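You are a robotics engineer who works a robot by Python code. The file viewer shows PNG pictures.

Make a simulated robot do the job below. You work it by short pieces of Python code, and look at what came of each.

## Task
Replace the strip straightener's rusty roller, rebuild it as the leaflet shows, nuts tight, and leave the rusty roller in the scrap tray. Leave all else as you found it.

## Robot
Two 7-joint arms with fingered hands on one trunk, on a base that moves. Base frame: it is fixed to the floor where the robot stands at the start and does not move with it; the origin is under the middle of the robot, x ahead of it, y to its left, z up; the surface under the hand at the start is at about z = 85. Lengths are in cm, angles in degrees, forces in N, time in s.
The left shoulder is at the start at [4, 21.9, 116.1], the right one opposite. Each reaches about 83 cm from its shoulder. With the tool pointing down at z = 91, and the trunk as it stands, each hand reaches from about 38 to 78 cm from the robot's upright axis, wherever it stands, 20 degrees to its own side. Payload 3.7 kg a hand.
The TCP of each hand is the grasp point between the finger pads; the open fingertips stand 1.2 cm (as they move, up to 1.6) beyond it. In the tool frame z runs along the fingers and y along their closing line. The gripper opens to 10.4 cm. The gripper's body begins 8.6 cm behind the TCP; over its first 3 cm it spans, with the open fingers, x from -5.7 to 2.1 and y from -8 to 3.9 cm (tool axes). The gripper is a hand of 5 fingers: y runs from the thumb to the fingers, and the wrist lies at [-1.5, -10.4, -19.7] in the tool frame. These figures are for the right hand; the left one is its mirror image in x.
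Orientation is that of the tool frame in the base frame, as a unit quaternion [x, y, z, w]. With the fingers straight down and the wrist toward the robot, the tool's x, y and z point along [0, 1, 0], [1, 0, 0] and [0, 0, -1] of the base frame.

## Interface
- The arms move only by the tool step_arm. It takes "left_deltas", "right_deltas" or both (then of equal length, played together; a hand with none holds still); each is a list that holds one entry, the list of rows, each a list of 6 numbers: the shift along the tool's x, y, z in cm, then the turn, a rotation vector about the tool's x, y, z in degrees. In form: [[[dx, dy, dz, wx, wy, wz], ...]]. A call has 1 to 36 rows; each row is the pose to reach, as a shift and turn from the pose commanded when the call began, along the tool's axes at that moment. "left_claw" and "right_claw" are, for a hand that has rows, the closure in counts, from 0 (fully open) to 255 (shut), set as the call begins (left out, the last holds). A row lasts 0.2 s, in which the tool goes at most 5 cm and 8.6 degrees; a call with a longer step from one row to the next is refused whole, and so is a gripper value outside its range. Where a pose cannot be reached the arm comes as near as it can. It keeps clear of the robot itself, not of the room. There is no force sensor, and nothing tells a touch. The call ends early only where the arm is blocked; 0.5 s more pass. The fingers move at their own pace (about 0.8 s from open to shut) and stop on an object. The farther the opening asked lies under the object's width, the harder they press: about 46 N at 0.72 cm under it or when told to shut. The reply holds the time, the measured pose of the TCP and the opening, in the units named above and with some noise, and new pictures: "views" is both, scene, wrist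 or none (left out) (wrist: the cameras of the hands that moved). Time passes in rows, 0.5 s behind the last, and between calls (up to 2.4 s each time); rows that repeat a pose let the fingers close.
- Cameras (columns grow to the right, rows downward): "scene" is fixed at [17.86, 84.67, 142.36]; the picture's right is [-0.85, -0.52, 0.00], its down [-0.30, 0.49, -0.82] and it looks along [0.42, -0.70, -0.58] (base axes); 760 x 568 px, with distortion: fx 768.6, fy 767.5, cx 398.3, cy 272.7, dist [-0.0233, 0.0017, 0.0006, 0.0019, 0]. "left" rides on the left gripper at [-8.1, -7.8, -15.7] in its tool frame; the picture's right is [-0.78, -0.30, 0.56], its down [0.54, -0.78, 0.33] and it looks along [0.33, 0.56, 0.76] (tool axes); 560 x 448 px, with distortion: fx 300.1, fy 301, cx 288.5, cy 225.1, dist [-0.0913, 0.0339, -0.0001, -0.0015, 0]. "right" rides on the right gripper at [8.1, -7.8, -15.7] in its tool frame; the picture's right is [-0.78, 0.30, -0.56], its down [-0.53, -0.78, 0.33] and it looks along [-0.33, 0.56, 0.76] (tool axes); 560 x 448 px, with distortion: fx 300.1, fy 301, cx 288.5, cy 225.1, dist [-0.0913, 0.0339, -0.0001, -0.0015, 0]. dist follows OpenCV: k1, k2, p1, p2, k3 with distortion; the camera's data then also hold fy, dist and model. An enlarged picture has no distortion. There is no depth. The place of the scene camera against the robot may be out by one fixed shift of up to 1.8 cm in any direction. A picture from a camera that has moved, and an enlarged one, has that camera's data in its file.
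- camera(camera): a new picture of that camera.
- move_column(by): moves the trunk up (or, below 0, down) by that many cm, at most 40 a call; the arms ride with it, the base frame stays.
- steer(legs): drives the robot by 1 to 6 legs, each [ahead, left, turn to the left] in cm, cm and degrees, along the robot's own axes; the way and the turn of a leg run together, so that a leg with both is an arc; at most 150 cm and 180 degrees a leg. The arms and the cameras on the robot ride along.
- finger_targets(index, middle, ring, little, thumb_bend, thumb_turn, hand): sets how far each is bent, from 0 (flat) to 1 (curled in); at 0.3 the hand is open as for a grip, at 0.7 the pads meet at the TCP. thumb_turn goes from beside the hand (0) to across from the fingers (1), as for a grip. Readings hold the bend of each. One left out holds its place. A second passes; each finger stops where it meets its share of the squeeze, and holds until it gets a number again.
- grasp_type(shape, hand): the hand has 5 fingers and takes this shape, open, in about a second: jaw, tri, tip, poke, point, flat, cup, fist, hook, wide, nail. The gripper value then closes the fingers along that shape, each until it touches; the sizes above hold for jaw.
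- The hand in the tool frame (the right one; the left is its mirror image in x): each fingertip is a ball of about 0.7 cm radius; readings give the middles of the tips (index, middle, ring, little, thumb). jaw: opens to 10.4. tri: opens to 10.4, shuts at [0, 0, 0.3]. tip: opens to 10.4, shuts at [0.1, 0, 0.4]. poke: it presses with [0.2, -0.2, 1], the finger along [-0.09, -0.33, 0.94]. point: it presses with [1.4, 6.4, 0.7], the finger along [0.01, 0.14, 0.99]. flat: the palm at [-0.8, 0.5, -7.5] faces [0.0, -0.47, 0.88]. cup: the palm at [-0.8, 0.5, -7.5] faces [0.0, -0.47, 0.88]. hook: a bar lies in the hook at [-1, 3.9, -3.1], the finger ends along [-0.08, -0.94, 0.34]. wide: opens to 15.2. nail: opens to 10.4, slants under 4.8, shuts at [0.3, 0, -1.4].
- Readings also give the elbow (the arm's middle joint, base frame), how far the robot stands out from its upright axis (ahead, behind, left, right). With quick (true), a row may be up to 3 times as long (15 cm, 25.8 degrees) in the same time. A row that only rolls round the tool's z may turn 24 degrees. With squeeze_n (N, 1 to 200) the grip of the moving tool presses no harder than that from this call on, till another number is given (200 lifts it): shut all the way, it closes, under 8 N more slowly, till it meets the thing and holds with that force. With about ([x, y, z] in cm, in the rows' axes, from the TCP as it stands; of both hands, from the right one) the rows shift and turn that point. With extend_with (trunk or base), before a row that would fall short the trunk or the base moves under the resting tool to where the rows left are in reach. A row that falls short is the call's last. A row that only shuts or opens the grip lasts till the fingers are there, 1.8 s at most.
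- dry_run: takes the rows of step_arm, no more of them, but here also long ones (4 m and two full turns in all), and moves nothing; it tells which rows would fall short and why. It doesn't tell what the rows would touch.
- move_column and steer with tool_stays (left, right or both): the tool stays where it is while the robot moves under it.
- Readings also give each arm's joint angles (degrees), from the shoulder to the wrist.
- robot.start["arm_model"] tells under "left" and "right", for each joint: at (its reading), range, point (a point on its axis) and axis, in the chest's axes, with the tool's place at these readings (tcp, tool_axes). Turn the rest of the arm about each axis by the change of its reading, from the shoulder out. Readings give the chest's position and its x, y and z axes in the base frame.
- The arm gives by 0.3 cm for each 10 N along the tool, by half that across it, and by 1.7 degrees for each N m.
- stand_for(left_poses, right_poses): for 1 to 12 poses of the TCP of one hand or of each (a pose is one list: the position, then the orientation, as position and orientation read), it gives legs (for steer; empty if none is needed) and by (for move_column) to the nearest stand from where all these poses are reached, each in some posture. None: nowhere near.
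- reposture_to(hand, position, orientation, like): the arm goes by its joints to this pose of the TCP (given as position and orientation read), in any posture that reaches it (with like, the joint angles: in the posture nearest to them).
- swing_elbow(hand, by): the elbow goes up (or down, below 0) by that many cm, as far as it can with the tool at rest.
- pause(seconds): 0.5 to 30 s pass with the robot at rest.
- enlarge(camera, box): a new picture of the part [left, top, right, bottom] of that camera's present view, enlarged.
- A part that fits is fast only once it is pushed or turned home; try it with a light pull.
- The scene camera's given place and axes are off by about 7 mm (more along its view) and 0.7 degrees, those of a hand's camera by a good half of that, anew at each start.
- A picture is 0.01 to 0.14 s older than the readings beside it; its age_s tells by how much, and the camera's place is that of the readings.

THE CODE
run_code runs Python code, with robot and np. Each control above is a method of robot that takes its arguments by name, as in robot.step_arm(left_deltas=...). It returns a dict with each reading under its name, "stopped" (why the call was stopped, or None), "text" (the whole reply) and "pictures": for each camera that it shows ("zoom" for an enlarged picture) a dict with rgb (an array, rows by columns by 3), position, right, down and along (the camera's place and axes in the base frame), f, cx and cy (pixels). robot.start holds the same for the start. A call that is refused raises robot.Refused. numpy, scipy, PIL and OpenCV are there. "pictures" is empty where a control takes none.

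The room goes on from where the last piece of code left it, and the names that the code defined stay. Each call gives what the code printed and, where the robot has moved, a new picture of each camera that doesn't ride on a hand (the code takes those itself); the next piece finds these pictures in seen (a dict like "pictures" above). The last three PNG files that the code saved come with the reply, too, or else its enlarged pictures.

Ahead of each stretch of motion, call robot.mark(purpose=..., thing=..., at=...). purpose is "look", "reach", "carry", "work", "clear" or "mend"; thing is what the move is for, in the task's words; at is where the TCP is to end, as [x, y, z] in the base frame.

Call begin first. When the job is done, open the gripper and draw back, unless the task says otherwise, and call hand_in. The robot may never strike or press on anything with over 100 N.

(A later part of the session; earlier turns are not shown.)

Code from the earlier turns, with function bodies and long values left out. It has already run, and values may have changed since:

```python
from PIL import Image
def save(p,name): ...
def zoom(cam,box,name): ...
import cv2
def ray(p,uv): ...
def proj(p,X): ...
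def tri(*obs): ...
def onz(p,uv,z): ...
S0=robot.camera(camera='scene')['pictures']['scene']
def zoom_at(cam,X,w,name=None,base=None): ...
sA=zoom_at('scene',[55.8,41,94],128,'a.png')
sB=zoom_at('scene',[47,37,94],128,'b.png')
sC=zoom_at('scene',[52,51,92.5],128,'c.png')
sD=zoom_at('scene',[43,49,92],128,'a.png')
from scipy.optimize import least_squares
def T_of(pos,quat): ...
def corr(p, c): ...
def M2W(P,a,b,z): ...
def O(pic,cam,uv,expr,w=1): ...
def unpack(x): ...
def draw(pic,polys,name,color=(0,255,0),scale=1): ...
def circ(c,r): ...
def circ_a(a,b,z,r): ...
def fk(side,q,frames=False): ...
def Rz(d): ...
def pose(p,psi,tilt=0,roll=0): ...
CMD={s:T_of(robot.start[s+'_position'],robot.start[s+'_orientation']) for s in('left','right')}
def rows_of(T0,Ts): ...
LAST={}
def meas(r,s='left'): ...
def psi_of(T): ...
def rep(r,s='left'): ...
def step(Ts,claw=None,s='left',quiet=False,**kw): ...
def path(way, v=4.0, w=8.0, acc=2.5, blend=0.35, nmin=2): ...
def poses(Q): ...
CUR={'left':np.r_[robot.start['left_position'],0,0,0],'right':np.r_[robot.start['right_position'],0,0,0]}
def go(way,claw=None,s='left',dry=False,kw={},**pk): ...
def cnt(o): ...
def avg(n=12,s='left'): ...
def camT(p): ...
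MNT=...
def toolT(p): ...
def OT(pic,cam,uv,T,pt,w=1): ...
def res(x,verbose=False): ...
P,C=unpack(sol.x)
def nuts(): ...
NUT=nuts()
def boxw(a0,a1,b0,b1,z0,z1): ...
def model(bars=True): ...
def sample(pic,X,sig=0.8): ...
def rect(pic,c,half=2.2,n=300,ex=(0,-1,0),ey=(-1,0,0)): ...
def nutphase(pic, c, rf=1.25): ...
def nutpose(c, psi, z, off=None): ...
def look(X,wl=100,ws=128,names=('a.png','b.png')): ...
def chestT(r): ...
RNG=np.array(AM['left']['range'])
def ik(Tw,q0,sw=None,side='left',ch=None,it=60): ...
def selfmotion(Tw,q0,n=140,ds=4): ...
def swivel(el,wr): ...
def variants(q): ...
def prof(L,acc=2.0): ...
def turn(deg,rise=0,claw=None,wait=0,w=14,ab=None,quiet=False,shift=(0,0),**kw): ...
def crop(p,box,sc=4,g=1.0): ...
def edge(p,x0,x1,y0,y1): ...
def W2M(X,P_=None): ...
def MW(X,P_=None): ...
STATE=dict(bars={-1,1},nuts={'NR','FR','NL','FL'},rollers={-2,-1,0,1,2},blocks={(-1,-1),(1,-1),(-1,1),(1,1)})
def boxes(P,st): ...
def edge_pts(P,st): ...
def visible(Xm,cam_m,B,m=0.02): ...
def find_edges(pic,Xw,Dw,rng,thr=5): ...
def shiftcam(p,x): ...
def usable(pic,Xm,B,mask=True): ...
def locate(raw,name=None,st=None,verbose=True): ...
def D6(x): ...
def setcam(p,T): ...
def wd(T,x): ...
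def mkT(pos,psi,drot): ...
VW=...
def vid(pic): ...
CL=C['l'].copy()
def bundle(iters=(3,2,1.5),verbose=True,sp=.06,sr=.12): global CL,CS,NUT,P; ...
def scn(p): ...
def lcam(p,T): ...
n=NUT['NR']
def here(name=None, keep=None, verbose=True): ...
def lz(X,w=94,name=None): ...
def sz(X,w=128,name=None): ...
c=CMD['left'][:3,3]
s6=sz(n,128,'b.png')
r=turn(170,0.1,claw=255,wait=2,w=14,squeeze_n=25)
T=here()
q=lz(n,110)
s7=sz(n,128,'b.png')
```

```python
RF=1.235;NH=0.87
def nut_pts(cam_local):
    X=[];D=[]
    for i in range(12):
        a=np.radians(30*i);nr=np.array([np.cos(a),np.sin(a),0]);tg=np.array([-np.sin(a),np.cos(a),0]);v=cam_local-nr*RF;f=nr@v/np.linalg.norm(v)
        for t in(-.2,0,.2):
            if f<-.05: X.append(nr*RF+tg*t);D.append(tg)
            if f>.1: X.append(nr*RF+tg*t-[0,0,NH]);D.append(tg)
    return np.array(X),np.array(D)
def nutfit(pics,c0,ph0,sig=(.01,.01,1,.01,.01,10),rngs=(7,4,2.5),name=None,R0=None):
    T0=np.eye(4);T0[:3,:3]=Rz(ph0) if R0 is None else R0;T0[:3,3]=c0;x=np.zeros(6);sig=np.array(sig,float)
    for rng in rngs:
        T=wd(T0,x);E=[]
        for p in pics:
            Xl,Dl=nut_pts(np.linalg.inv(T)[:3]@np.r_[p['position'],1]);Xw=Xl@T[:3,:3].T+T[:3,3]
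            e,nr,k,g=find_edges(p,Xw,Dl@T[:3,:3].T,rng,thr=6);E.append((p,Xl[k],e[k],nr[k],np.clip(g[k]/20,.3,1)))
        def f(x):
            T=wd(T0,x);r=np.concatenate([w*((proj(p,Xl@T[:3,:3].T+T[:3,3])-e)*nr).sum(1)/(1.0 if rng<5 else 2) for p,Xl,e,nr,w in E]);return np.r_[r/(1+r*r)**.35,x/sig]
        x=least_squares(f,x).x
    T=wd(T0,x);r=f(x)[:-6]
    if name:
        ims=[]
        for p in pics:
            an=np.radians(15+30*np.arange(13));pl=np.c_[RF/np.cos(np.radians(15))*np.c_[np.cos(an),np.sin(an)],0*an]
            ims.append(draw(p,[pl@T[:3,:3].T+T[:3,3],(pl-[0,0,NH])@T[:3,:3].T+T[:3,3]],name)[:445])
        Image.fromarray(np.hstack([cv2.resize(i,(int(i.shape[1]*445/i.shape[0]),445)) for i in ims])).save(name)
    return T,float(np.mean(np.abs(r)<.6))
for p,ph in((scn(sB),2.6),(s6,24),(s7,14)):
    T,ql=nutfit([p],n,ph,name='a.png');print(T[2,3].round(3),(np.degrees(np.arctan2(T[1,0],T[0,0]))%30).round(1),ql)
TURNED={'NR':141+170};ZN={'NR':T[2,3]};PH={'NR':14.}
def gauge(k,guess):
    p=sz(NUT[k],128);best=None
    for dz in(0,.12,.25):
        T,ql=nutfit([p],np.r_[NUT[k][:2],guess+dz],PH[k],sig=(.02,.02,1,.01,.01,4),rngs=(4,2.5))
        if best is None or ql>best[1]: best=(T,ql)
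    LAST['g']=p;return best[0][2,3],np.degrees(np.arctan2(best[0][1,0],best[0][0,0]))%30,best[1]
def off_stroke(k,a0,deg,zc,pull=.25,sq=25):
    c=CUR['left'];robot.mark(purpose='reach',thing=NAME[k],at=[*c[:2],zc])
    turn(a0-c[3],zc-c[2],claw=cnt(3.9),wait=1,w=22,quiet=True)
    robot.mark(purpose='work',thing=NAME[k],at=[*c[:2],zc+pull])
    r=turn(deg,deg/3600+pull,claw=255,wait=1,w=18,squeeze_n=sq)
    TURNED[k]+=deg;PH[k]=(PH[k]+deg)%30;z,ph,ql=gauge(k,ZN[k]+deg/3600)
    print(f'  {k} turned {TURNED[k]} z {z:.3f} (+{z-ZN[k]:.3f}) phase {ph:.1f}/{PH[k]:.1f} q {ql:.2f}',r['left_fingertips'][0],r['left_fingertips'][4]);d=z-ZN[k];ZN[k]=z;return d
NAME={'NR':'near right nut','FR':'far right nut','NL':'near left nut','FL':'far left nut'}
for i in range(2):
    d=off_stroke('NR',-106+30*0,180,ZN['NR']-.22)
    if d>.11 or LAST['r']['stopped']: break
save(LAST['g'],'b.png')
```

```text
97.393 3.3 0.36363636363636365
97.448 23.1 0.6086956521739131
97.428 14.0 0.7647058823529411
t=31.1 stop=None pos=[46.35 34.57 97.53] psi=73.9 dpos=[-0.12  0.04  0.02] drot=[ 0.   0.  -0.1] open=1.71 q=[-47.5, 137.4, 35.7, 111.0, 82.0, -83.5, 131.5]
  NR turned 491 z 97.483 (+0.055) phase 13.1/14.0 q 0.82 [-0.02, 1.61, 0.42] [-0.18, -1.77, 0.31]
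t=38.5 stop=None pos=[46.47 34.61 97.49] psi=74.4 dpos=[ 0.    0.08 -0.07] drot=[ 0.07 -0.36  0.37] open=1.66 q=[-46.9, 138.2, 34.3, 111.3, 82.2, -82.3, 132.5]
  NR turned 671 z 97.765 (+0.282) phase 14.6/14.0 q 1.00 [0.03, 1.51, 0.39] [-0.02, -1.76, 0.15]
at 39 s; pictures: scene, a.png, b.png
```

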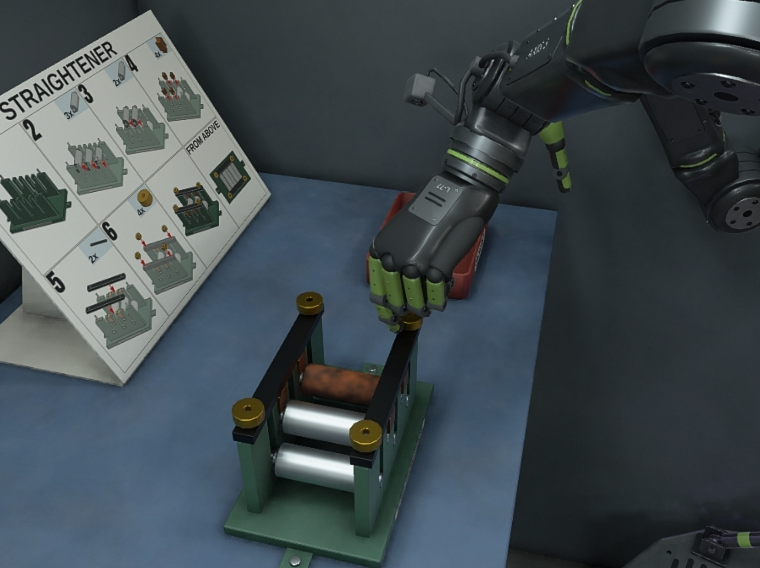

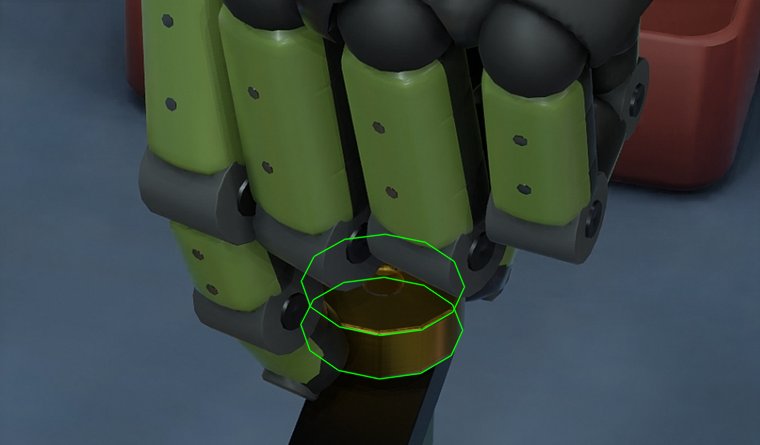

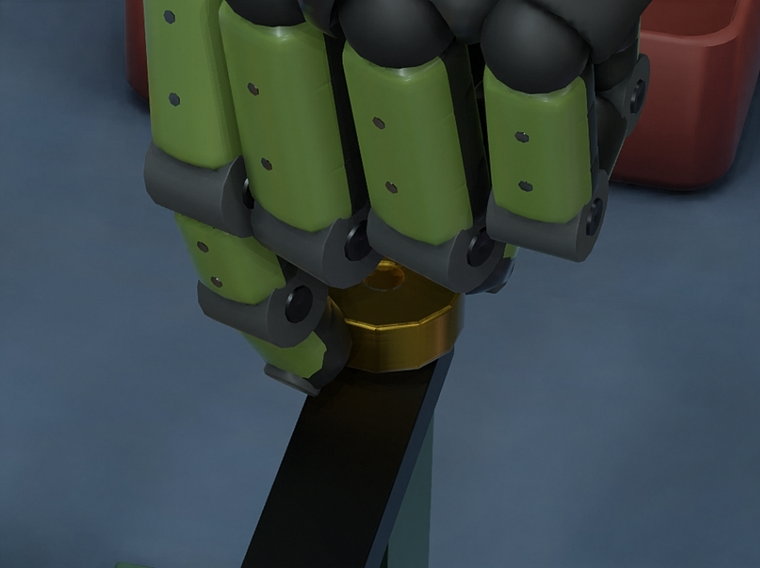

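```python
def gauge_pic(p,c,ph,zr=(97.2,98.9)):
    T=np.eye(4);T[:3,:3]=Rz(ph);T[:3,3]=np.r_[c[:2],0]
    cl=np.linalg.inv(T)[:3]@np.r_[p['position'],1];X=[]
    for i in range(12):
        a=np.radians(30*i);nr=np.array([np.cos(a),np.sin(a),0]);tg=np.array([-np.sin(a),np.cos(a),0])
        if nr[:2]@cl[:2]/np.linalg.norm(cl[:2])>.72: X+=[nr*RF+tg*t for t in np.linspace(-.25,.25,7)]
    X=np.array(X)@T[:3,:3].T+T[:3,3];zs=np.arange(zr[0],zr[1],.01)
    I=sample(p,(X[None]+np.c_[0*zs,0*zs,zs-NH][:,None]).reshape(-1,3)).reshape(len(zs),len(X),3)
    b=np.sqrt(np.clip(I[...,0]-I[...,2],0,60))
    g=(b[6:]-b[:-6]).mean(1);i=g.argmax();w=np.maximum(g-.7*g[i],0)*(np.abs(np.arange(len(g))-i)<8)
    return float((w*zs[3:-3]).sum()/w.sum()),float(g[i])
for p,ph in((scn(sB),2.6),(s6,24),(s7,14),(LAST['g'],14)): print(gauge_pic(p,n,ph))
for k,p in(('FR',sA),('FL',sC),('NL',sD)): print(k,gauge_pic(scn(p),NUT[k],2.6))
```

```text
(97.36904811974051, 2.687277430273258)
(97.4024392316963, 2.438393445117189)
(97.45052607131177, 2.074602936994754)
(97.54782995169153, 1.9612017108780513)
FR (97.3824521731545, 2.5743589776463756)
FL (97.40797494117275, 4.260962902534713)
NL (97.39113549960574, 4.455993807083867)
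at 39 s; pictures: none, as the robot has not moved
```

```python
ZN['NR']=97.548;TURNED['NR']=641;Z0={'NR':97.369,'FR':97.382,'FL':97.408,'NL':97.391}
def off_stroke(k,a0,deg,zc,pull=.3,sq=25,back=True):
    c=CUR['left']
    if back:
        robot.mark(purpose='reach',thing=NAME[k],at=[*c[:2],zc])
        r=turn(a0-c[3],zc-c[2],claw=cnt(3.9),wait=1,w=22,quiet=True)
        if r['stopped']: return 9
    robot.mark(purpose='work',thing=NAME[k],at=[*c[:2],zc+pull])
    r=turn(deg,deg/3600+pull,claw=255,wait=1,w=18,squeeze_n=sq)
    TURNED[k]+=deg;PH[k]=(PH[k]+deg)%30;LAST['g']=sz(NUT[k],128);z,ql=gauge_pic(LAST['g'],NUT[k],PH[k],(ZN[k]-.2,ZN[k]+.8))
    print(f'  {k} turned {TURNED[k]} z {z:.3f} (+{z-ZN[k]:.3f}) total {z-Z0[k]:.3f} q {ql:.2f}',r['left_fingertips'][0],r['left_fingertips'][4]);d=z-ZN[k];ZN[k]=z
    return 9 if r['stopped'] else d-deg/3600
for i in range(5):
    d=off_stroke('NR',-106,180,ZN['NR']-.18)
    if abs(d)>.04: break
save(LAST['g'],'b.png')
T=here();q=lz(n,110,'a.png')
```

```text
t=46.8 stop=None pos=[46.39 34.59 97.73] psi=73.9 dpos=[-0.08  0.06  0.01] drot=[ 0.32 -0.16 -0.1 ] open=1.72 q=[-46.1, 139.1, 33.4, 111.3, 82.9, -81.7, 132.2]
  NR turned 821 z 97.595 (+0.047) total 0.226 q 2.31 [-0.01, 1.58, 0.37] [-0.02, -1.7, 0.38]
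t=54.8 stop=None pos=[46.37 34.66 97.83] psi=74.5 dpos=[-0.1   0.13  0.07] drot=[ 0.07 -0.36  0.49] open=1.51 q=[-47.6, 137.3, 36.0, 111.0, 81.9, -83.9, 132.0]
  NR turned 1001 z 97.640 (+0.045) total 0.271 q 2.16 [0.04, 1.51, 0.37] [0.02, -1.75, 0.18]
t=62.1 stop=None pos=[46.32 34.51 97.75] psi=73.9 dpos=[-0.15 -0.02 -0.06] drot=[-0.06 -0.45 -0.1 ] open=1.59 q=[-46.1, 138.3, 33.8, 111.5, 82.6, -81.8, 132.2]
  NR turned 1181 z 97.688 (+0.048) total 0.319 q 2.05 [-0.01, 1.63, 0.38] [0.11, -1.69, 0.31]
t=69.9 stop=None pos=[46.23 34.5  97.84] psi=74.0 dpos=[-0.24 -0.03 -0.02] drot=[-0.26 -0.2   0.02] open=1.96 q=[-45.6, 138.5, 33.5, 111.4, 83.4, -81.7, 131.8]
  NR turned 1361 z 97.740 (+0.052) total 0.371 q 2.17 [-0.03, 1.54, 0.33] [-0.03, -1.68, 0.19]
t=77.9 stop=None pos=[46.32 34.49 98.19] psi=74.1 dpos=[-0.15 -0.04  0.28] drot=[ 0.42 -0.29  0.13] open=1.75 q=[-46.4, 138.0, 35.1, 111.2, 82.7, -83.4, 131.6]
  NR turned 1541 z 98.209 (+0.469) total 0.840 q 2.40 [-0.06, 1.53, 0.43] [-0.06, -1.75, 0.36]
here [46.29 34.43 98.12] psi 74.1 vs reading [-0.03 -0.06 -0.07 -0.04  0.03 -0.01] vs cmd [-0.18 -0.1   0.21] n 126 med 0.14
at 78 s; pictures: scene, b.png, a.png
```

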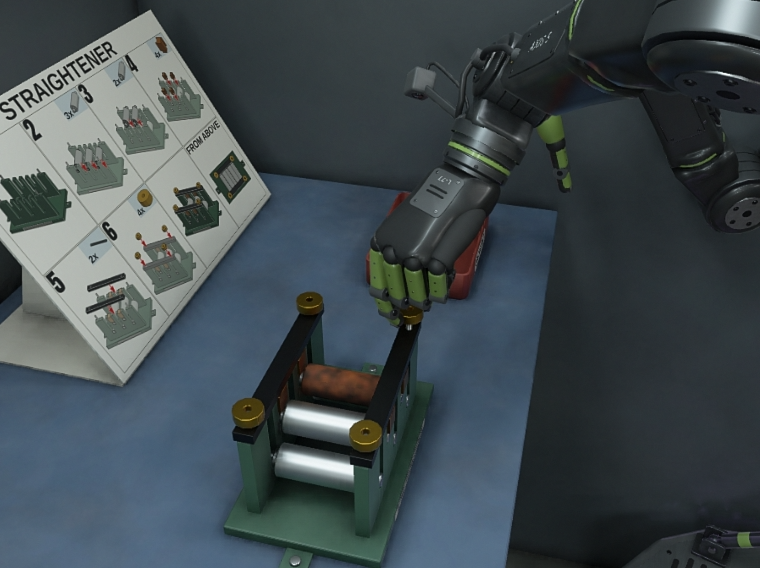

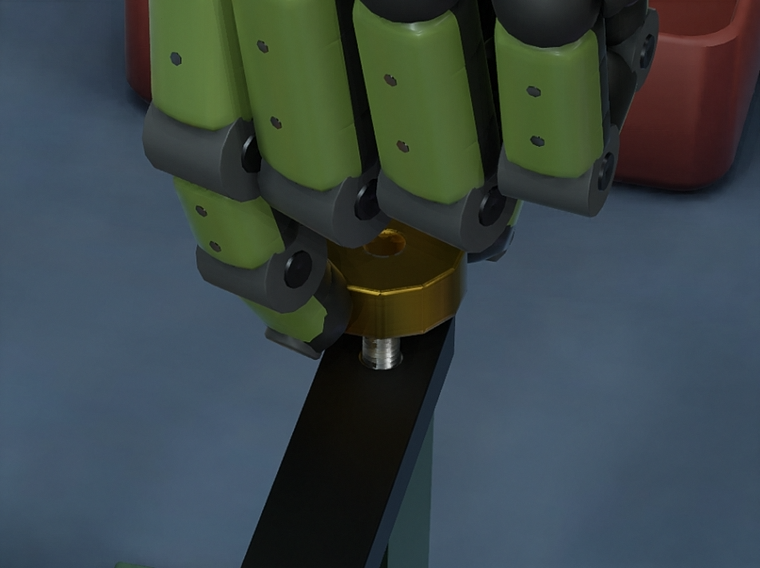

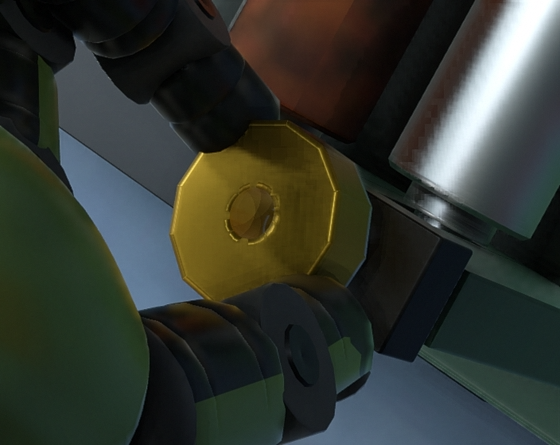

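```python
def vcam(k): return lcam(VW[k]['full'],wd(VW[k]['T'],VW[k]['d']))
def ortho(p,z,a=(-22,32),b=(-48,48),sc=10):
    A,Bb=np.meshgrid(np.arange(a[1],a[0],-1/sc),np.arange(b[1],b[0],-1/sc),indexing='ij')
    X=MW(np.c_[A.ravel(),Bb.ravel(),np.full(A.size,z)]);uv=proj(p,X);H,W=p['rgb'].shape[:2]
    d=X-p['position'];ok=(uv[:,0]>0)&(uv[:,0]<W)&(uv[:,1]>0)&(uv[:,1]<H)&(d@p['along']>.55*np.linalg.norm(d,axis=1))
    im=(sample(dict(p),X,.4)*ok[:,None]).reshape(*A.shape,3).astype(np.uint8).copy()
    for v in range(int(np.ceil(a[0]/10))*10,a[1],10): cv2.line(im,(0,int((a[1]-v)*sc)),(im.shape[1],int((a[1]-v)*sc)),(255,255,0),1);cv2.putText(im,str(v),(2,int((a[1]-v)*sc)-2),0,.4,(255,255,0))
    for v in range(int(np.ceil(b[0]/10))*10,b[1],10): cv2.line(im,(int((b[1]-v)*sc),0),(int((b[1]-v)*sc),im.shape[0]),(255,255,0),1);cv2.putText(im,str(v),(int((b[1]-v)*sc)+2,10),0,.4,(255,255,0))
    return im
Image.fromarray(ortho(vcam('0'),P['zt'])).save('a.png')
Image.fromarray(ortho(lcam(LAST['full'],LAST['T']),P['zt'])).save('b.png')
Image.fromarray(ortho(scn(S0),P['zt'])).save('c.png')
```

```text
at 78 s; pictures: a.png, b.png, c.png
```

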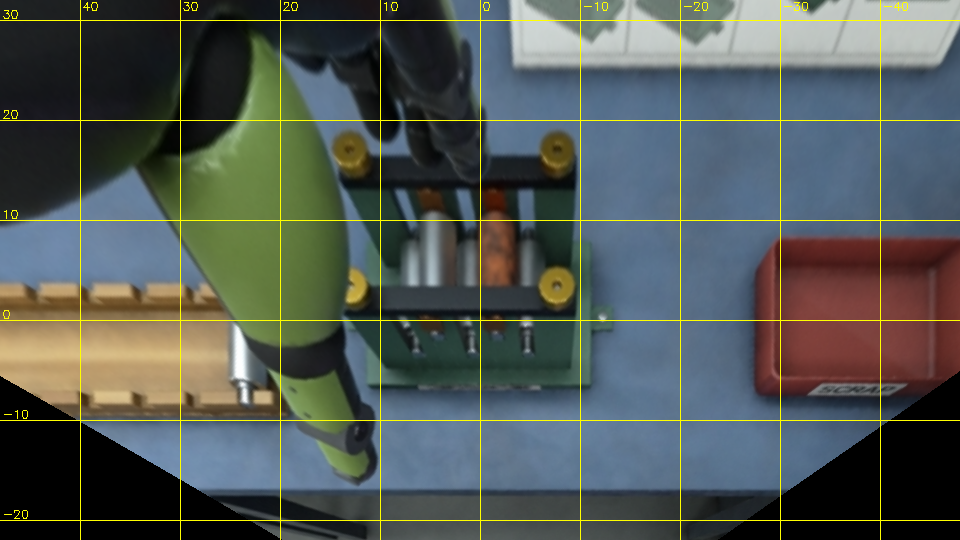

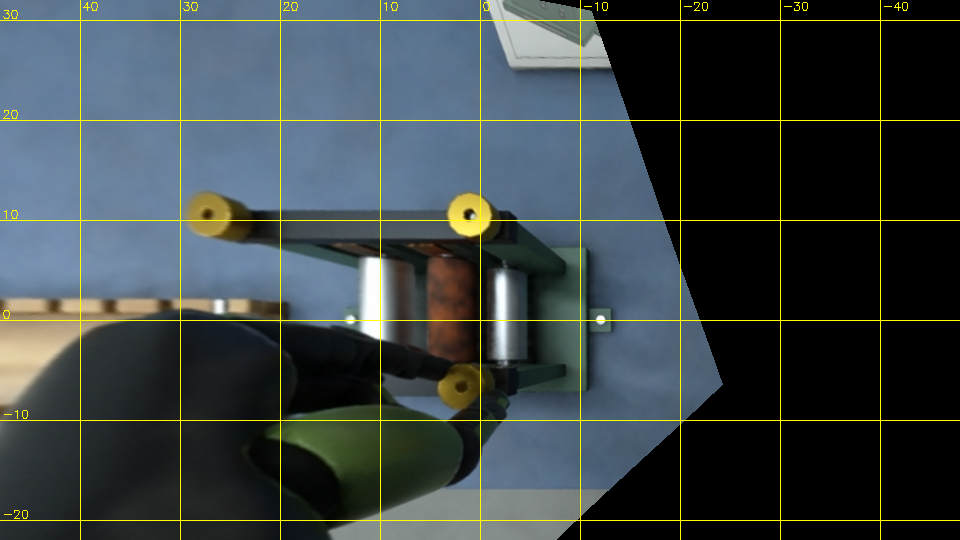

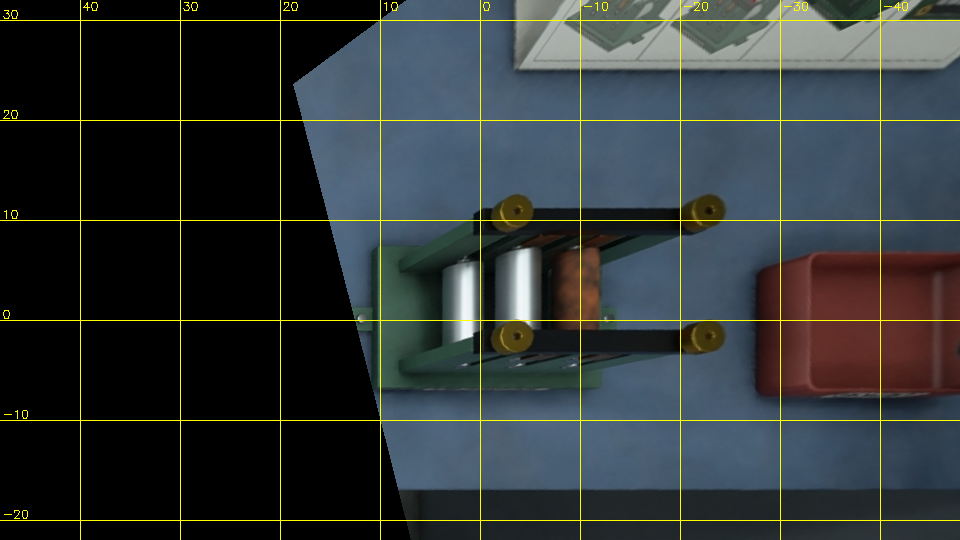

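```python
OFF=np.array([-0.08,-0.04,0.2])
def W(a,b,z,psi,*rest): return [*(M2W(P,a,b,z)-OFF),psi,*rest]
SPOT={'NR':(13.5,-16.5),'FR':(19.5,-17),'NL':(14,14),'FL':(20,14)}
def park_nut(k,psi,dz,dry=False):
    c=CUR['left'];a,b=SPOT[k];zt=P['zt']+dz
    way=[[c[0],c[1],101,c[3]],W(a,b,100.5,psi),W(a,b,zt+1.2,psi),W(a,b,zt-.04,psi)]
    if dry: return go(way,dry=True)
    robot.mark(purpose='carry',thing=NAME[k],at=list(M2W(P,a,b,zt)))
    return go(way,v=3.5,acc=3,blend=.45)
park_nut('NR',14,1.32,dry=True)
STATE['nuts'].discard('NR')
r=park_nut('NR',14,1.32);print(r['left_fingertips'])
T=here();X=M2W(P,*SPOT['NR'],86.3);q=lz(X,120,'a.png');s=sz(X,128,'b.png');s8=sz(n,100,'c.png')
```

```text
14 left hand would fall short: row 11, 12, 13, 14 (row 11: joint 1, 2 at its end (1 is at the shoulder); short by 2.5 cm and 0.0 degrees; another posture of the arm reaches the last pose; with extend_with the robot looks for a place from which the rows are in reach)
t=80.6 stop=None pos=[66.51 31.48 95.54] psi=14.2 dpos=[-0.24 -0.03  9.41] drot=[ 0.25 -0.05  0.22] open=1.75 q=[-66.0, 146.5, 41.5, 70.0, 90.1, -40.2, 55.6]
time_s: 80.6
left_position: [66.51, 31.48, 95.54]
left_orientation: [0.614, 0.789, 0.002, -0.001]
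left_opening: 1.75
left_shape: tip
left_bend: [0.63, 1.0, 1.0, 1.0, 0.63, 1.0]
left_fingertips: [[-0.06, 1.53, 0.43], [0.9, -0.38, -5.92], [2.47, -0.41, -6.47], [3.71, -0.5, -7.13], [-0.06, -1.75, 0.36]]
left_joint angles: [-66.0, 146.5, 41.5, 70.0, 90.1, -40.2, 55.6]
left_elbow: [29.41, 38.25, 125.66]
left hand out of reach, approached as far as the arm can: row 11 (row 11: joint 1, 2 at its end (1 is at the shoulder); short by 0.8 cm and 0.0 degrees)
right_position: [48.98, 3.77, 97.94]
right_orientation: [0.707, 0.708, -0.001, -0.001]
right_opening: 10.37
right_shape: jaw
right_bend: [0.3, 0.3, 0.3, 0.3, 0.3, 0.97]
right_fingertips: [[0.51, 5.79, 0.28], [-1.1, 5.9, 0.46], [-2.77, 5.88, -0.06], [-4.35, 5.76, -1.89], [-0.01, -5.98, 0.22]]
right_joint angles: [43.5, -16.2, -32.8, 101.1, -11.0, -115.1, 30.3]
right_elbow: [26.12, -11.88, 95.32]
left joints allow a turn about the tool's z of: [20.0, 0.0]
trunk travel left (down, up): [-39.8, 7.4]
robot x, y, heading: [-0.24, 0.3, -0.3]
stands out: [71.0, 34.5, 46.2, 28.4]
chest position: [0.28, 0.05, 115.9]
chest axes: [[1.0, 0.0, -0.0027], [0.0, 1.0, -0.0017], [0.0027, 0.0017, 1.0]]
[[-0.06, 1.53, 0.43], [0.9, -0.38, -5.92], [2.47, -0.41, -6.47], [3.71, -0.5, -7.13], [-0.06, -1.75, 0.36]]
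here [66.56 31.38 95.51] psi 14.2 vs reading [ 0.05 -0.1  -0.03 -0.03 -0.1  -0.03] vs cmd [-0.19 -0.14  9.38] n 29 med 0.48
at 81 s; pictures: scene, a.png, b.png, c.png
```

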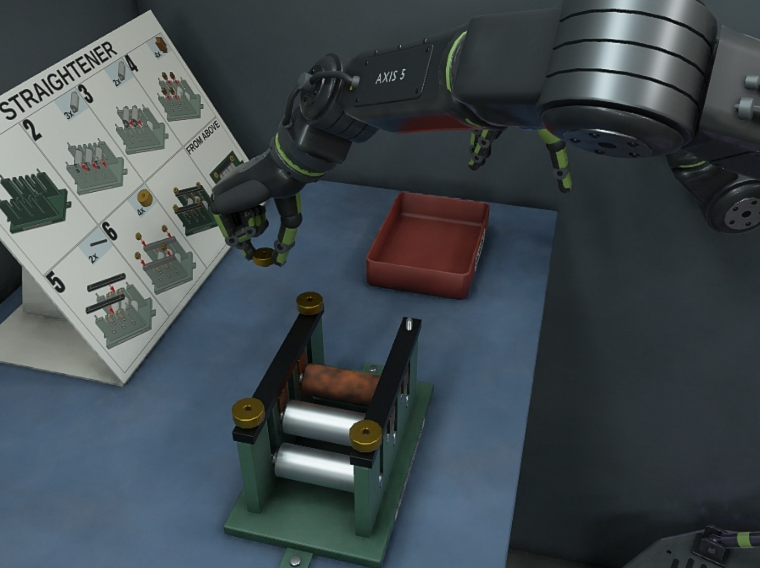

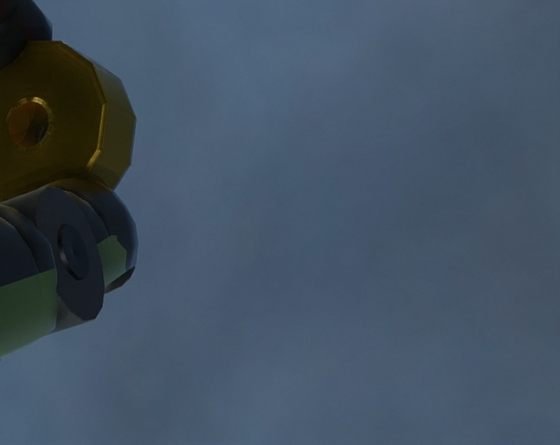

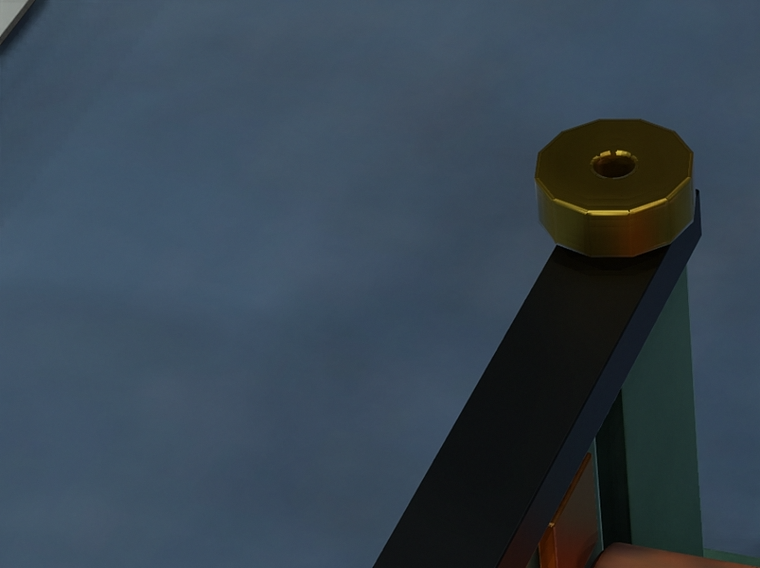

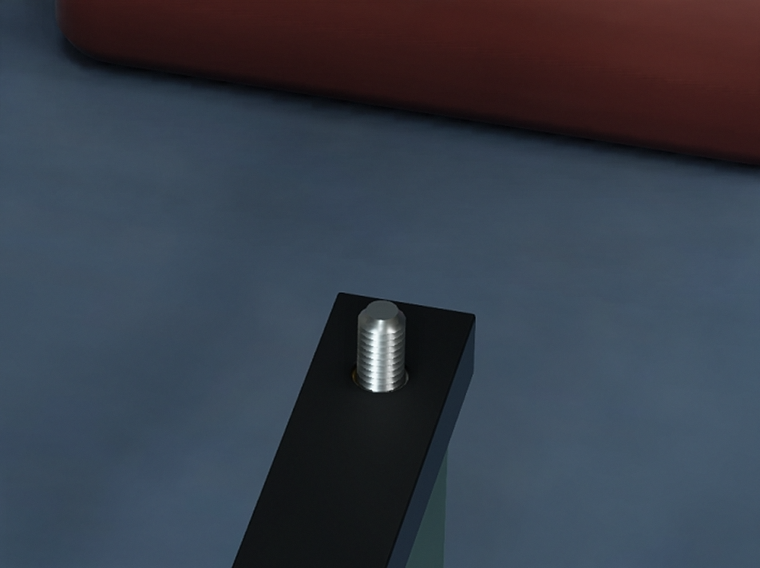

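```python
# the commanded pose after a short row is not known exactly: find it from a dry run of a zero row
r=robot.dry_run(left_deltas=[[[0,0,0,0,0,0]]]);print(r['text'])
Tm=meas(LAST['r']);print((Tm[:3,:3]@np.array(LAST['r']['left_fingertips']).T).T+Tm[:3,3])
CUR['left']=np.r_[Tm[:3,3]-OFF,14,0,0];CMD['left']=pose(CUR['left'][:3],14)
for a,b,psi in[(8,-18,14),(3,-19,14),(0,-19,14),(-3,-19,14),(-7,-19,14),(3,-19,-16)]:
    print(a,b,psi,end=' ');go([W(a,b,94,psi),W(a,b,86.4,psi)],dry=True)
```

```text
every row is in reach
left fingertips at the last pose, as now bent (base frame): [[68.0, 31.9, 95.1], [65.9, 32.4, 101.4], [65.4, 33.9, 102.0], [65.0, 35.0, 102.6], [64.8, 31.1, 95.2]]
[[ 68.01  31.8   95.11]
 [ 65.92  32.23 101.46]
 [ 65.5   33.75 102.02]
 [ 65.11  34.92 102.68]
 [ 64.83  30.99  95.18]]
8 -18 14 6 left hand would fall short: row 5, 6 (row 5: joint 1, 2 at its end (1 is at the shoulder); short by 2.2 cm and 0.0 degrees; another posture of the arm reaches the last pose; with extend_with the robot looks for a place from which the rows are in reach)
3 -19 14 7 every row is in reach
0 -19 14 8 every row is in reach
-3 -19 14 9 every row is in reach
-7 -19 14 10 every row is in reach
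3 -19 -16 8 every row is in reach
at 81 s; pictures: scene
```

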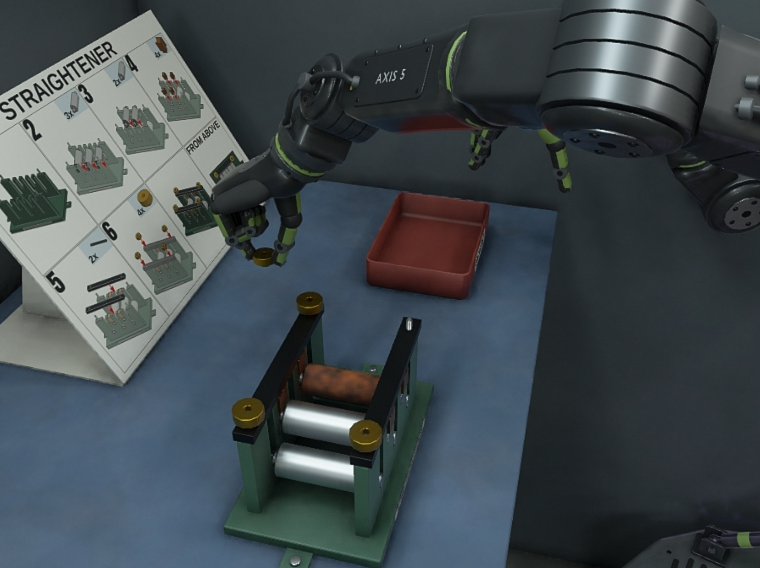

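```python
def check(Ts,s='left'):
    idx=np.unique(np.linspace(0,len(Ts)-1,min(36,len(Ts))).round().astype(int))
    t=robot.dry_run(**{s+'_deltas':[rows_of(CMD[s],[Ts[i] for i in idx])]})['text'].split('\n')[0]
    return ('every row is in reach' in t),t
def go(way,claw=None,s='left',dry=False,kw={},wait=0,quiet=False,**pk):
    Q=path([CUR[s]]+list(way),**pk)
    if wait: Q=np.vstack([[CUR[s]]*wait,Q])
    ok,t=check(poses(Q),s)
    if dry: print(len(Q),t);return ok
    if not ok: raise RuntimeError(t)
    for i in range(0,len(Q),36):
        r=step(poses(Q[i:i+36]),claw if i==0 else None,s,quiet=quiet,**kw);CUR[s]=Q[i:i+36][-1].copy()
        if r['stopped'] or 'out of reach' in r['text']: raise RuntimeError('stopped')
    return r
SPOT['NR']=(3,-19)
robot.mark(purpose='carry',thing=NAME['NR'],at=list(M2W(P,3,-19,86.35)))
r=go([W(3,-19,92,14),W(3,-19,86.35,14)],v=3,acc=3,blend=.45);print(r['left_fingertips'])
T=here();X=M2W(P,*SPOT['NR'],86.3);q=lz(X,120,'a.png');s=sz(X,128,'b.png')
```

```text
t=82.7 stop=None pos=[57.27 26.01 86.36] psi=14.3 dpos=[-0.23  0.06  0.21] drot=[ 0.18 -0.14  0.29] open=1.75 q=[-66.4, 145.9, 33.6, 96.2, 56.7, -39.9, 98.9]
[[-0.06, 1.53, 0.43], [0.9, -0.38, -5.92], [2.47, -0.41, -6.47], [3.71, -0.5, -7.13], [-0.06, -1.75, 0.36]]
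here [57.27 26.01 86.36] psi 14.3 vs reading [0. 0. 0. 0. 0. 0.] vs cmd [-0.23  0.06  0.21] n 0 med 0.00
at 83 s; pictures: scene, a.png, b.png
```

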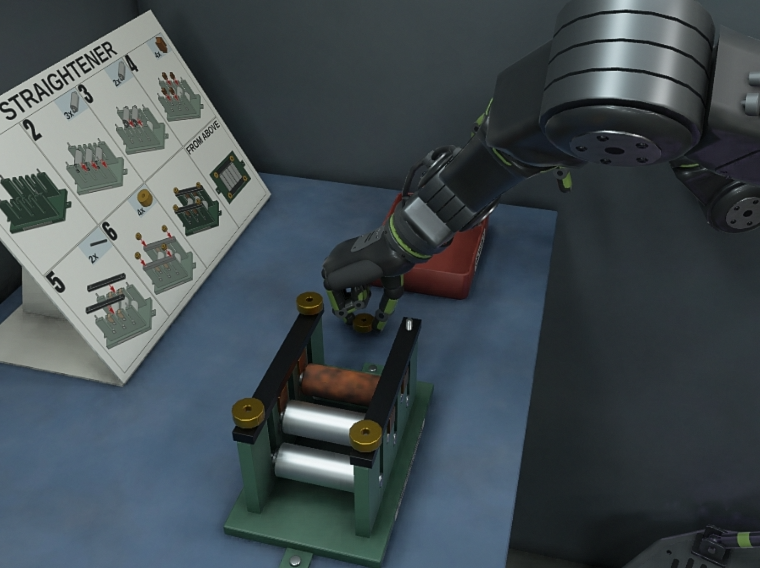

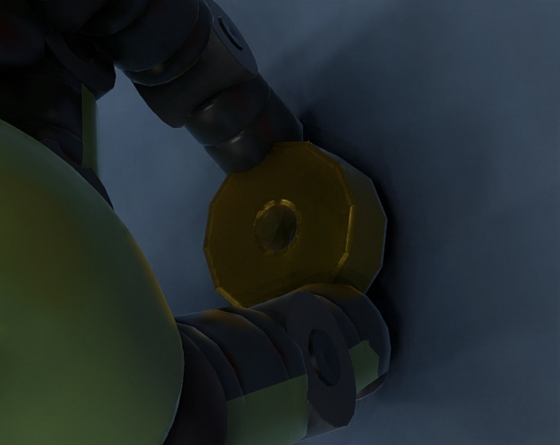

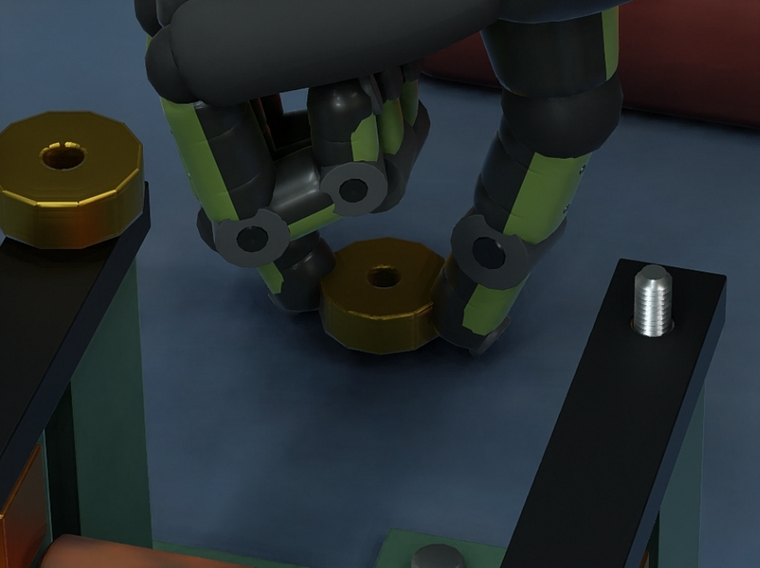

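```python
print(tri((s,(382,277)),(q,(276,227))))
PARK={'NR':dict(cmd=CUR['left'].copy(),T=T.copy())}
qn=np.array(LAST['r']['left_joint angles']);CH=chestT(LAST['r'])
def fkw(q): return CH@fk('left',q)
print(fkw(qn)[:3,3]-T[:3,3])
def sols(Tw,q0,br='lo-',mar=3):
    out=[]
    for qq,el,wr in selfmotion(Tw,q0,n=130,ds=6):
        for key,v in variants(qq):
            if np.all(v>RNG[:,0]+mar) and np.all(v<RNG[:,1]-mar) and ('hi' if v[1]>90 else 'lo')+('-' if v[5]<0 else '+')==br: out.append((swivel(el,wr),v))
    out.sort(key=lambda t:t[0]);return out
def jpath(qa,qb):
    Ps=np.array([fkw(qa+(qb-qa)*t)[:3,3] for t in np.linspace(0,1,21)]);d=Ps[-1]-Ps[0];L=np.linalg.norm(d)+1e-9
    t=np.clip((Ps-Ps[0])@d/L**2,0,1);dev=np.linalg.norm(Ps-Ps[0]-t[:,None]*d,axis=1);return dev.max(),Ps[:,2].min(),Ps[10]
nl=NUT['NL']
for pa,psa in(([57.3,26,104],14),([48,40,106],0),([42,48,106],-10),([40,46,106],14)):
    sa=sols(pose(pa,psa),qn,'hi-',1)
    if not sa: print(pa,'none');continue
    qa=sa[0][1];print(pa,'hi',round(sa[0][0]),qa.round())
    for psb in(-87.5,-30,0):
        sb=sols(pose([nl[0],nl[1],104],psb),qn)
        for sw in(-40,-25,-10):
            i=np.argmin([abs(s_[0]-sw) for s_ in sb]);dv,zm,mid=jpath(qa,sb[i][1]);print('   ',psb,round(sb[i][0]),sb[i][1].round(),'dev %.1f zmin %.1f'%(dv,zm),mid)
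```

```text
(array([57.34, 25.91, 86.43]), [0.05069052760709339, 0.05069052760707028])
[-0.03 -0.17  0.13]
[57.3, 26, 104] hi 11 [-64. 132.  68.  97.  73. -68.  67.]
    -87.5 -22 [  77.   70.  -53.   62.  113. -112.  -86.] dev 15.1 zmin 101.3 [ 34.95  61.02 108.66]
    -87.5 -22 [  77.   70.  -53.   62.  113. -112.  -86.] dev 15.1 zmin 101.3 [ 34.95  61.02 108.66]
    -87.5 -9 [  95.   73.  -81.   62.  123. -106.  -89.] dev 15.3 zmin 99.7 [ 33.58  61.23 106.65]
    -30 -42 [ 24.  66.  17.  92.  84. -98. -27.] dev 10.4 zmin 104.0 [ 43.25  54.   112.15]
    -30 -25 [ 14.  78.  14.  92.  96. -85. -27.] dev 8.5 zmin 104.0 [ 45.78  50.25 110.75]
    -30 -11 [-60.  88.  75.  92. 108. -73. -30.] dev 1.5 zmin 104.0 [ 50.12  39.17 104.32]
    0 -41 [ 16.  65.  23. 106.  67. -96.   5.] dev 9.9 zmin 104.0 [ 44.68  52.41 111.86]
    0 -25 [ -3.  77.  29. 106.  77. -82.   9.] dev 7.6 zmin 104.0 [ 47.83  47.37 110.02]
    0 -12 [-61.  85.  77. 106.  85. -70.  11.] dev 2.1 zmin 104.0 [ 50.93  38.78 104.87]
[48, 40, 106] hi -5 [-65. 100.  80. 106.  82. -70.  28.]
    -87.5 -22 [  77.   70.  -53.   62.  113. -112.  -86.] dev 7.8 zmin 100.1 [ 37.3   54.53 101.89]
    -87.5 -22 [  77.   70.  -53.   62.  113. -112.  -86.] dev 7.8 zmin 100.1 [ 37.3   54.53 101.89]
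    -87.5 -9 [  95.   73.  -81.   62.  123. -106.  -89.] dev 7.2 zmin 98.9 [ 37.63  52.86 100.31]
    -30 -42 [ 24.  66.  17.  92.  84. -98. -27.] dev 5.8 zmin 103.9 [ 40.02  53.1  107.1 ]
    -30 -25 [ 14.  78.  14.  92.  96. -85. -27.] dev 3.0 zmin 104.0 [ 42.24  49.86 106.68]
    -30 -11 [-60.  88.  75.  92. 108. -73. -30.] dev 0.2 zmin 104.0 [ 44.69  44.85 104.77]
    0 -41 [ 16.  65.  23. 106.  67. -96.   5.] dev 5.0 zmin 104.0 [ 40.65  52.22 107.17]
    0 -25 [ -3.  77.  29. 106.  77. -82.   9.] dev 2.8 zmin 104.0 [ 43.18  48.55 106.8 ]
    0 -12 [-61.  85.  77. 106.  85. -70.  11.] dev 0.4 zmin 104.0 [ 45.12  44.75 105.23]
[42, 48, 106] hi -19 [ 167.   96. -143.  102.   90.  -77.   -1.]
    -87.5 -22 [  77.   70.  -53.   62.  113. -112.  -86.] dev 6.3 zmin 104.0 [ 39.9   53.07 108.97]
    -87.5 -22 [  77.   70.  -53.   62.  113. -112.  -86.] dev 6.3 zmin 104.0 [ 39.9   53.07 108.97]
    -87.5 -9 [  95.   73.  -81.   62.  123. -106.  -89.] dev 5.2 zmin 104.0 [ 39.3   52.6  106.63]
    -30 -42 [ 24.  66.  17.  92.  84. -98. -27.] dev 7.7 zmin 104.0 [ 44.58  46.92 113.02]
    -30 -25 [ 14.  78.  14.  92.  96. -85. -27.] dev 3.6 zmin 104.0 [ 43.11  48.21 109.34]
    -30 -11 [-60.  88.  75.  92. 108. -73. -30.] dev 2.6 zmin 104.0 [ 41.69  49.18 106.86]
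    0 -41 [ 16.  65.  23. 106.  67. -96.   5.] dev 8.4 zmin 104.0 [ 45.38  45.25 112.66]
    0 -25 [ -3.  77.  29. 106.  77. -82.   9.] dev 4.1 zmin 104.0 [ 43.93  46.78 109.06]
    0 -12 [-61.  85.  77. 106.  85. -70.  11.] dev 2.5 zmin 104.0 [ 43.22  47.31 106.95]
[40, 46, 106] hi -21 [ 165.   98. -139.  116.   73.  -86.   33.]
    -87.5 -22 [  77.   70.  -53.   62.  113. -112.  -86.] dev 7.3 zmin 104.0 [ 37.65  52.77 108.7 ]
    -87.5 -22 [  77.   70.  -53.   62.  113. -112.  -86.] dev 7.3 zmin 104.0 [ 37.65  52.77 108.7 ]
    -87.5 -9 [  95.   73.  -81.   62.  123. -106.  -89.] dev 6.1 zmin 104.0 [ 36.99  52.02 106.11]
    -30 -42 [ 24.  66.  17.  92.  84. -98. -27.] dev 7.9 zmin 104.0 [ 42.84  46.99 113.33]
    -30 -25 [ 14.  78.  14.  92.  96. -85. -27.] dev 4.3 zmin 104.0 [ 41.31  47.97 109.44]
    -30 -11 [-60.  88.  75.  92. 108. -73. -30.] dev 3.6 zmin 104.0 [ 39.9   48.48 107.  ]
    0 -41 [ 16.  65.  23. 106.  67. -96.   5.] dev 8.7 zmin 104.0 [ 43.94  45.29 113.41]
    0 -25 [ -3.  77.  29. 106.  77. -82.   9.] dev 4.6 zmin 104.0 [ 42.51  46.57 109.65]
    0 -12 [-61.  85.  77. 106.  85. -70.  11.] dev 2.9 zmin 104.0 [ 41.87  46.73 107.57]
at 83 s; pictures: none, as the robot has not moved
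```

```python
def table(p,psis,brs=('lo-','hi-'),sws=(-45,-30,-15,0,15,30,45,60)):
    q=qn.copy()
    for a in psis:
        Tw=pose(p,a);q,e=ik(Tw,q,it=200)
        if e>1e-3: print('%6.1f'%a,'unreachable');q=qn.copy();continue
        sm=selfmotion(Tw,q,n=150,ds=5);line='%6.1f'%a
        for br in brs:
            S=[]
            for qq,el,wr in sm:
                for key,v in variants(qq):
                    if ('hi' if v[1]>90 else 'lo')+('-' if v[5]<0 else '+')==br: S.append((swivel(el,wr),v))
            line+=' | '+br
            for sw in sws:
                i=np.argmin([abs(s_[0]-sw) for s_ in S]);v=S[i][1];m=np.minimum(v-RNG[:,0],RNG[:,1]-v)
                line+=' %4d(%d)'%(m.min(),m.argmin()+1) if m.min()>0 else '    -(%d)'%(m.argmin()+1)
        print(line)
for k in('NL','FL','FR','NR'):
    print(k);table(NUT[k],np.arange(-117.5,155,30))
```

```text
NL
-117.5 | lo-    -(6)    -(6)    -(6)    1(6)    6(6)   11(6)    -(3)    -(3) | hi-    -(1)    -(1)    -(1)    -(1)    -(1)    0(1)    7(1)    -(5)
 -87.5 | lo-    -(6)    2(6)   11(6)   18(6)   21(3)    -(3)    -(3)    -(3) | hi-    -(1)    -(1)    -(1)    -(1)    1(1)   12(5)    -(5)    -(5)
 -57.5 | lo-    9(6)   19(6)   29(6)   39(5)    -(3)    -(3)    -(3)    -(3) | hi-    -(1)    -(1)    -(1)    -(1)   28(5)   13(5)    -(5)    -(5)
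 -27.5 | lo-   25(6)   36(6)   44(1)    -(1)    -(1)    -(3)    -(3)    -(3) | hi-    -(1)    -(3)    -(3)   48(4)   38(5)   19(5)    -(5)    -(5)
   2.5 | lo-   22(6)   33(6)   35(4)    -(1)    -(1)    -(1)    -(1)    -(3) | hi-    -(1)    -(1)    3(3)   35(4)   35(4)   35(4)   23(2)    5(5)
  32.5 | lo-   15(6)   24(6)   28(4)    -(1)    -(1)    -(1)    -(3)    -(3) | hi-    -(1)    -(1)    -(3)   28(4)   28(4)   28(4)    7(2)    7(2)
  62.5 | lo-    -(6)    6(6)   14(6)   21(6)   21(6)    -(3)    -(3)    -(3) | hi-    -(1)    -(1)    -(1)    -(1)    -(1)    4(2)    4(2)    4(2)
  92.5 | lo-    -(6)    -(6)    -(6)    3(6)   14(6)    -(3)    -(3)    -(3) | hi-    -(1)    -(1)    -(1)    -(1)   11(1)   24(6)   18(2)    5(2)
 122.5 | lo-    -(6)    -(6)    -(6)    -(6)    3(6)    4(3)    -(3)    -(3) | hi-    -(1)    -(1)    -(1)    -(1)    -(1)   13(6)   15(2)    4(2)
 152.5 | lo-    -(6)    -(6)    -(6)    -(6)    -(6)    4(6)    -(3)    -(3) | hi-    -(1)    -(1)    -(1)    -(1)    -(1)    4(1)   10(7)    5(2)
FL
-117.5 unreachable
 -87.5 unreachable
 -57.5 | lo-   17(6)   22(6)   27(6)   31(6)   19(5)    5(5)    -(3)    -(3) | hi-    -(1)    -(1)    -(1)    -(1)    -(1)    -(1)    -(5)    -(5)
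 -27.5 | lo-   26(6)   35(6)   44(6)   51(5)   20(3)    -(3)    -(3)    -(3) | hi-    -(1)    -(1)    -(1)    -(1)    3(1)   19(5)    0(5)    -(5)
   2.5 | lo-   30(6)   38(6)   49(6)   54(3)    5(3)    -(3)    -(3)    -(3) | hi-    -(1)    -(1)    -(1)    -(1)   19(1)   32(1)   24(2)    4(5)
  32.5 | lo-   22(6)   28(6)   38(6)   48(6)    9(3)    -(3)    -(3)    -(3) | hi-    -(1)    -(1)    -(1)    -(1)   15(1)   29(1)   21(2)   12(2)
  62.5 | lo-   10(6)   15(6)   21(6)   29(6)   15(3)    -(3)    -(3)    -(3) | hi-    -(1)    -(1)    -(1)    -(1)    7(1)   20(1)   14(2)    2(2)
  92.5 | lo-    -(6)    0(6)    5(6)   13(6)   22(6)    2(3)    -(3)    -(3) | hi-    -(1)    -(1)    -(1)    -(1)    -(1)    9(1)    9(2)    1(2)
 122.5 | lo-    -(6)    -(6)    -(6)    -(6)    6(6)   13(6)    1(3)    -(3) | hi-    -(1)    -(1)    -(1)    -(1)    -(1)    -(1)    1(1)    1(2)
 152.5 | lo-    -(6)    -(6)    -(6)    -(6)    -(6)    1(6)    4(6)    -(3) | hi-    -(1)    -(1)    -(1)    -(1)    -(1)    -(1)    -(1)    -(1)
FR
-117.5 unreachable
 -87.5 | lo-    6(6)   11(6)   16(6)   21(6)   25(6)   11(5)    -(5)    -(5) | hi-    -(1)    -(1)    -(1)    -(1)    -(1)    -(1)    -(1)    -(5)
 -57.5 | lo-   20(6)   28(6)   37(6)   44(6)   31(5)   11(3)    -(3)    -(3) | hi-    -(1)    -(1)    -(1)    -(1)    -(1)    1(1)    -(5)    -(5)
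 -27.5 | lo-   28(6)   38(6)   48(6)   58(3)   28(3)    4(3)    -(3)    -(3) | hi-    -(1)    -(1)    -(1)    -(1)    -(1)   12(1)   15(5)    -(5)
   2.5 | lo-   25(6)   34(6)   43(6)   49(4)   25(3)    3(3)    -(3)    -(3) | hi-    -(1)    -(1)    -(1)    -(1)    0(1)   15(1)   15(2)    4(2)
  32.5 | lo-   14(6)   20(6)   29(6)   37(6)   24(3)    2(3)    -(3)    -(3) | hi-    -(1)    -(1)    -(1)    -(1)    1(1)   14(1)    6(2)    -(2)
  62.5 | lo-    -(6)    3(6)   10(6)   19(6)   28(6)    9(3)    -(3)    -(3) | hi-    -(1)    -(1)    -(1)    -(1)    -(1)    7(1)    0(2)    -(2)
  92.5 | lo-    -(6)    -(6)    -(6)    1(6)   10(6)   19(6)    6(3)    -(3) | hi-    -(1)    -(1)    -(1)    -(1)    -(1)    -(1)    -(2)    -(2)
 122.5 | lo-    -(6)    -(6)    -(6)    -(6)    -(6)    7(6)   11(3)    -(3) | hi-    -(1)    -(1)    -(1)    -(1)    -(1)    -(1)    -(2)    -(2)
 152.5 | lo-    -(6)    -(6)    -(6)    -(6)    -(6)    -(6)    -(6)    -(3) | hi-    -(1)    -(1)    -(1)    -(1)    -(1)    -(1)    -(2)    -(2)
NR
-117.5 | lo-    -(6)    -(6)    5(6)   14(6)   20(6)   16(3)    -(3)    -(3) | hi-    -(1)    -(1)    -(1)    -(1)    -(1)    -(1)    2(5)    -(5)
 -87.5 | lo-    3(6)   13(6)   24(6)   33(6)   27(5)    4(3)    -(3)    -(3) | hi-    -(1)    -(1)    -(1)    -(1)    -(1)   11(1)    -(5)    -(5)
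 -57.5 | lo-   16(6)   28(6)   40(6)   48(4)   13(3)    -(3)    -(3)    -(3) | hi-    -(1)    -(1)    -(1)    -(1)   11(1)   21(5)    -(5)    -(5)
 -27.5 | lo-   22(6)   33(6)   34(4)   34(4)    0(3)    -(3)    -(3)    -(3) | hi-    -(1)    -(1)    -(1)    -(1)   26(1)   32(2)   19(2)    -(5)
   2.5 | lo-   18(6)   25(4)   25(4)   25(4)   20(3)   20(3)    -(3)    -(3) | hi-    -(1)    -(1)    -(1)    -(1)   10(1)   10(1)    4(2)    1(2)
  32.5 | lo-    3(6)   10(6)   19(6)   23(4)   19(3)   19(3)    -(3)    -(3) | hi-    -(1)    -(1)    -(1)    -(1)    9(1)    9(1)    4(2)    -(2)
  62.5 | lo-    -(6)    -(6)    -(6)    7(6)   18(6)   10(3)    -(3)    -(3) | hi-    -(1)    -(1)    -(1)    -(1)    -(1)   14(1)    9(2)    1(2)
  92.5 | lo-    -(6)    -(6)    -(6)    -(6)    4(6)   16(6)    1(3)    -(3) | hi-    -(1)    -(1)    -(1)    -(1)    -(1)    5(1)    3(2)    -(2)
 122.5 | lo-    -(6)    -(6)    -(6)    -(6)    -(6)    8(6)    3(3)    -(3) | hi-    -(1)    -(1)    -(1)    -(1)    -(1)    0(1)    -(2)    -(2)
 152.5 | lo-    -(6)    -(6)    -(6)    -(6)    -(6)    -(7)    -(7)    -(3) | hi-    -(1)    -(1)    -(1)    -(1)    -(1)    -(7)    -(7)    -(2)
at 83 s; pictures: none, as the robot has not moved
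```

```python
c=CUR['left']
robot.mark(purpose='clear',thing=NAME['NR'],at=[50,38,105])
r=go([[c[0],c[1],103,14],[50,38,105,0]],claw=cnt(3.9),wait=1,v=4.5,blend=.4)
s9=sz(M2W(P,3,-19,86.4),128,'a.png')
qa=np.array(r['left_joint angles']);CH=chestT(r)
sb=sols(pose([nl[0],nl[1],104.5],-87.5),qa);i=np.argmin([abs(s_[0]+12) for s_ in sb]);qb=sb[i][1];print(qb,jpath(qa,qb))
```

```text
t=85.9 stop=None pos=[ 49.7   37.99 104.97] psi=0.7 dpos=[-0.3  -0.01 -0.03] drot=[-0.16 -0.16  0.73] open=3.92 q=[-29.9, 113.0, 32.2, 106.1, 88.3, -52.6, 35.8]
[  93.11   72.31  -76.95   61.29  121.4  -107.05  -88.5 ] (np.float64(8.19158645373842), np.float64(99.46654035476007), array([ 37.92,  54.8 , 101.02]))
at 86 s; pictures: scene, a.png
```

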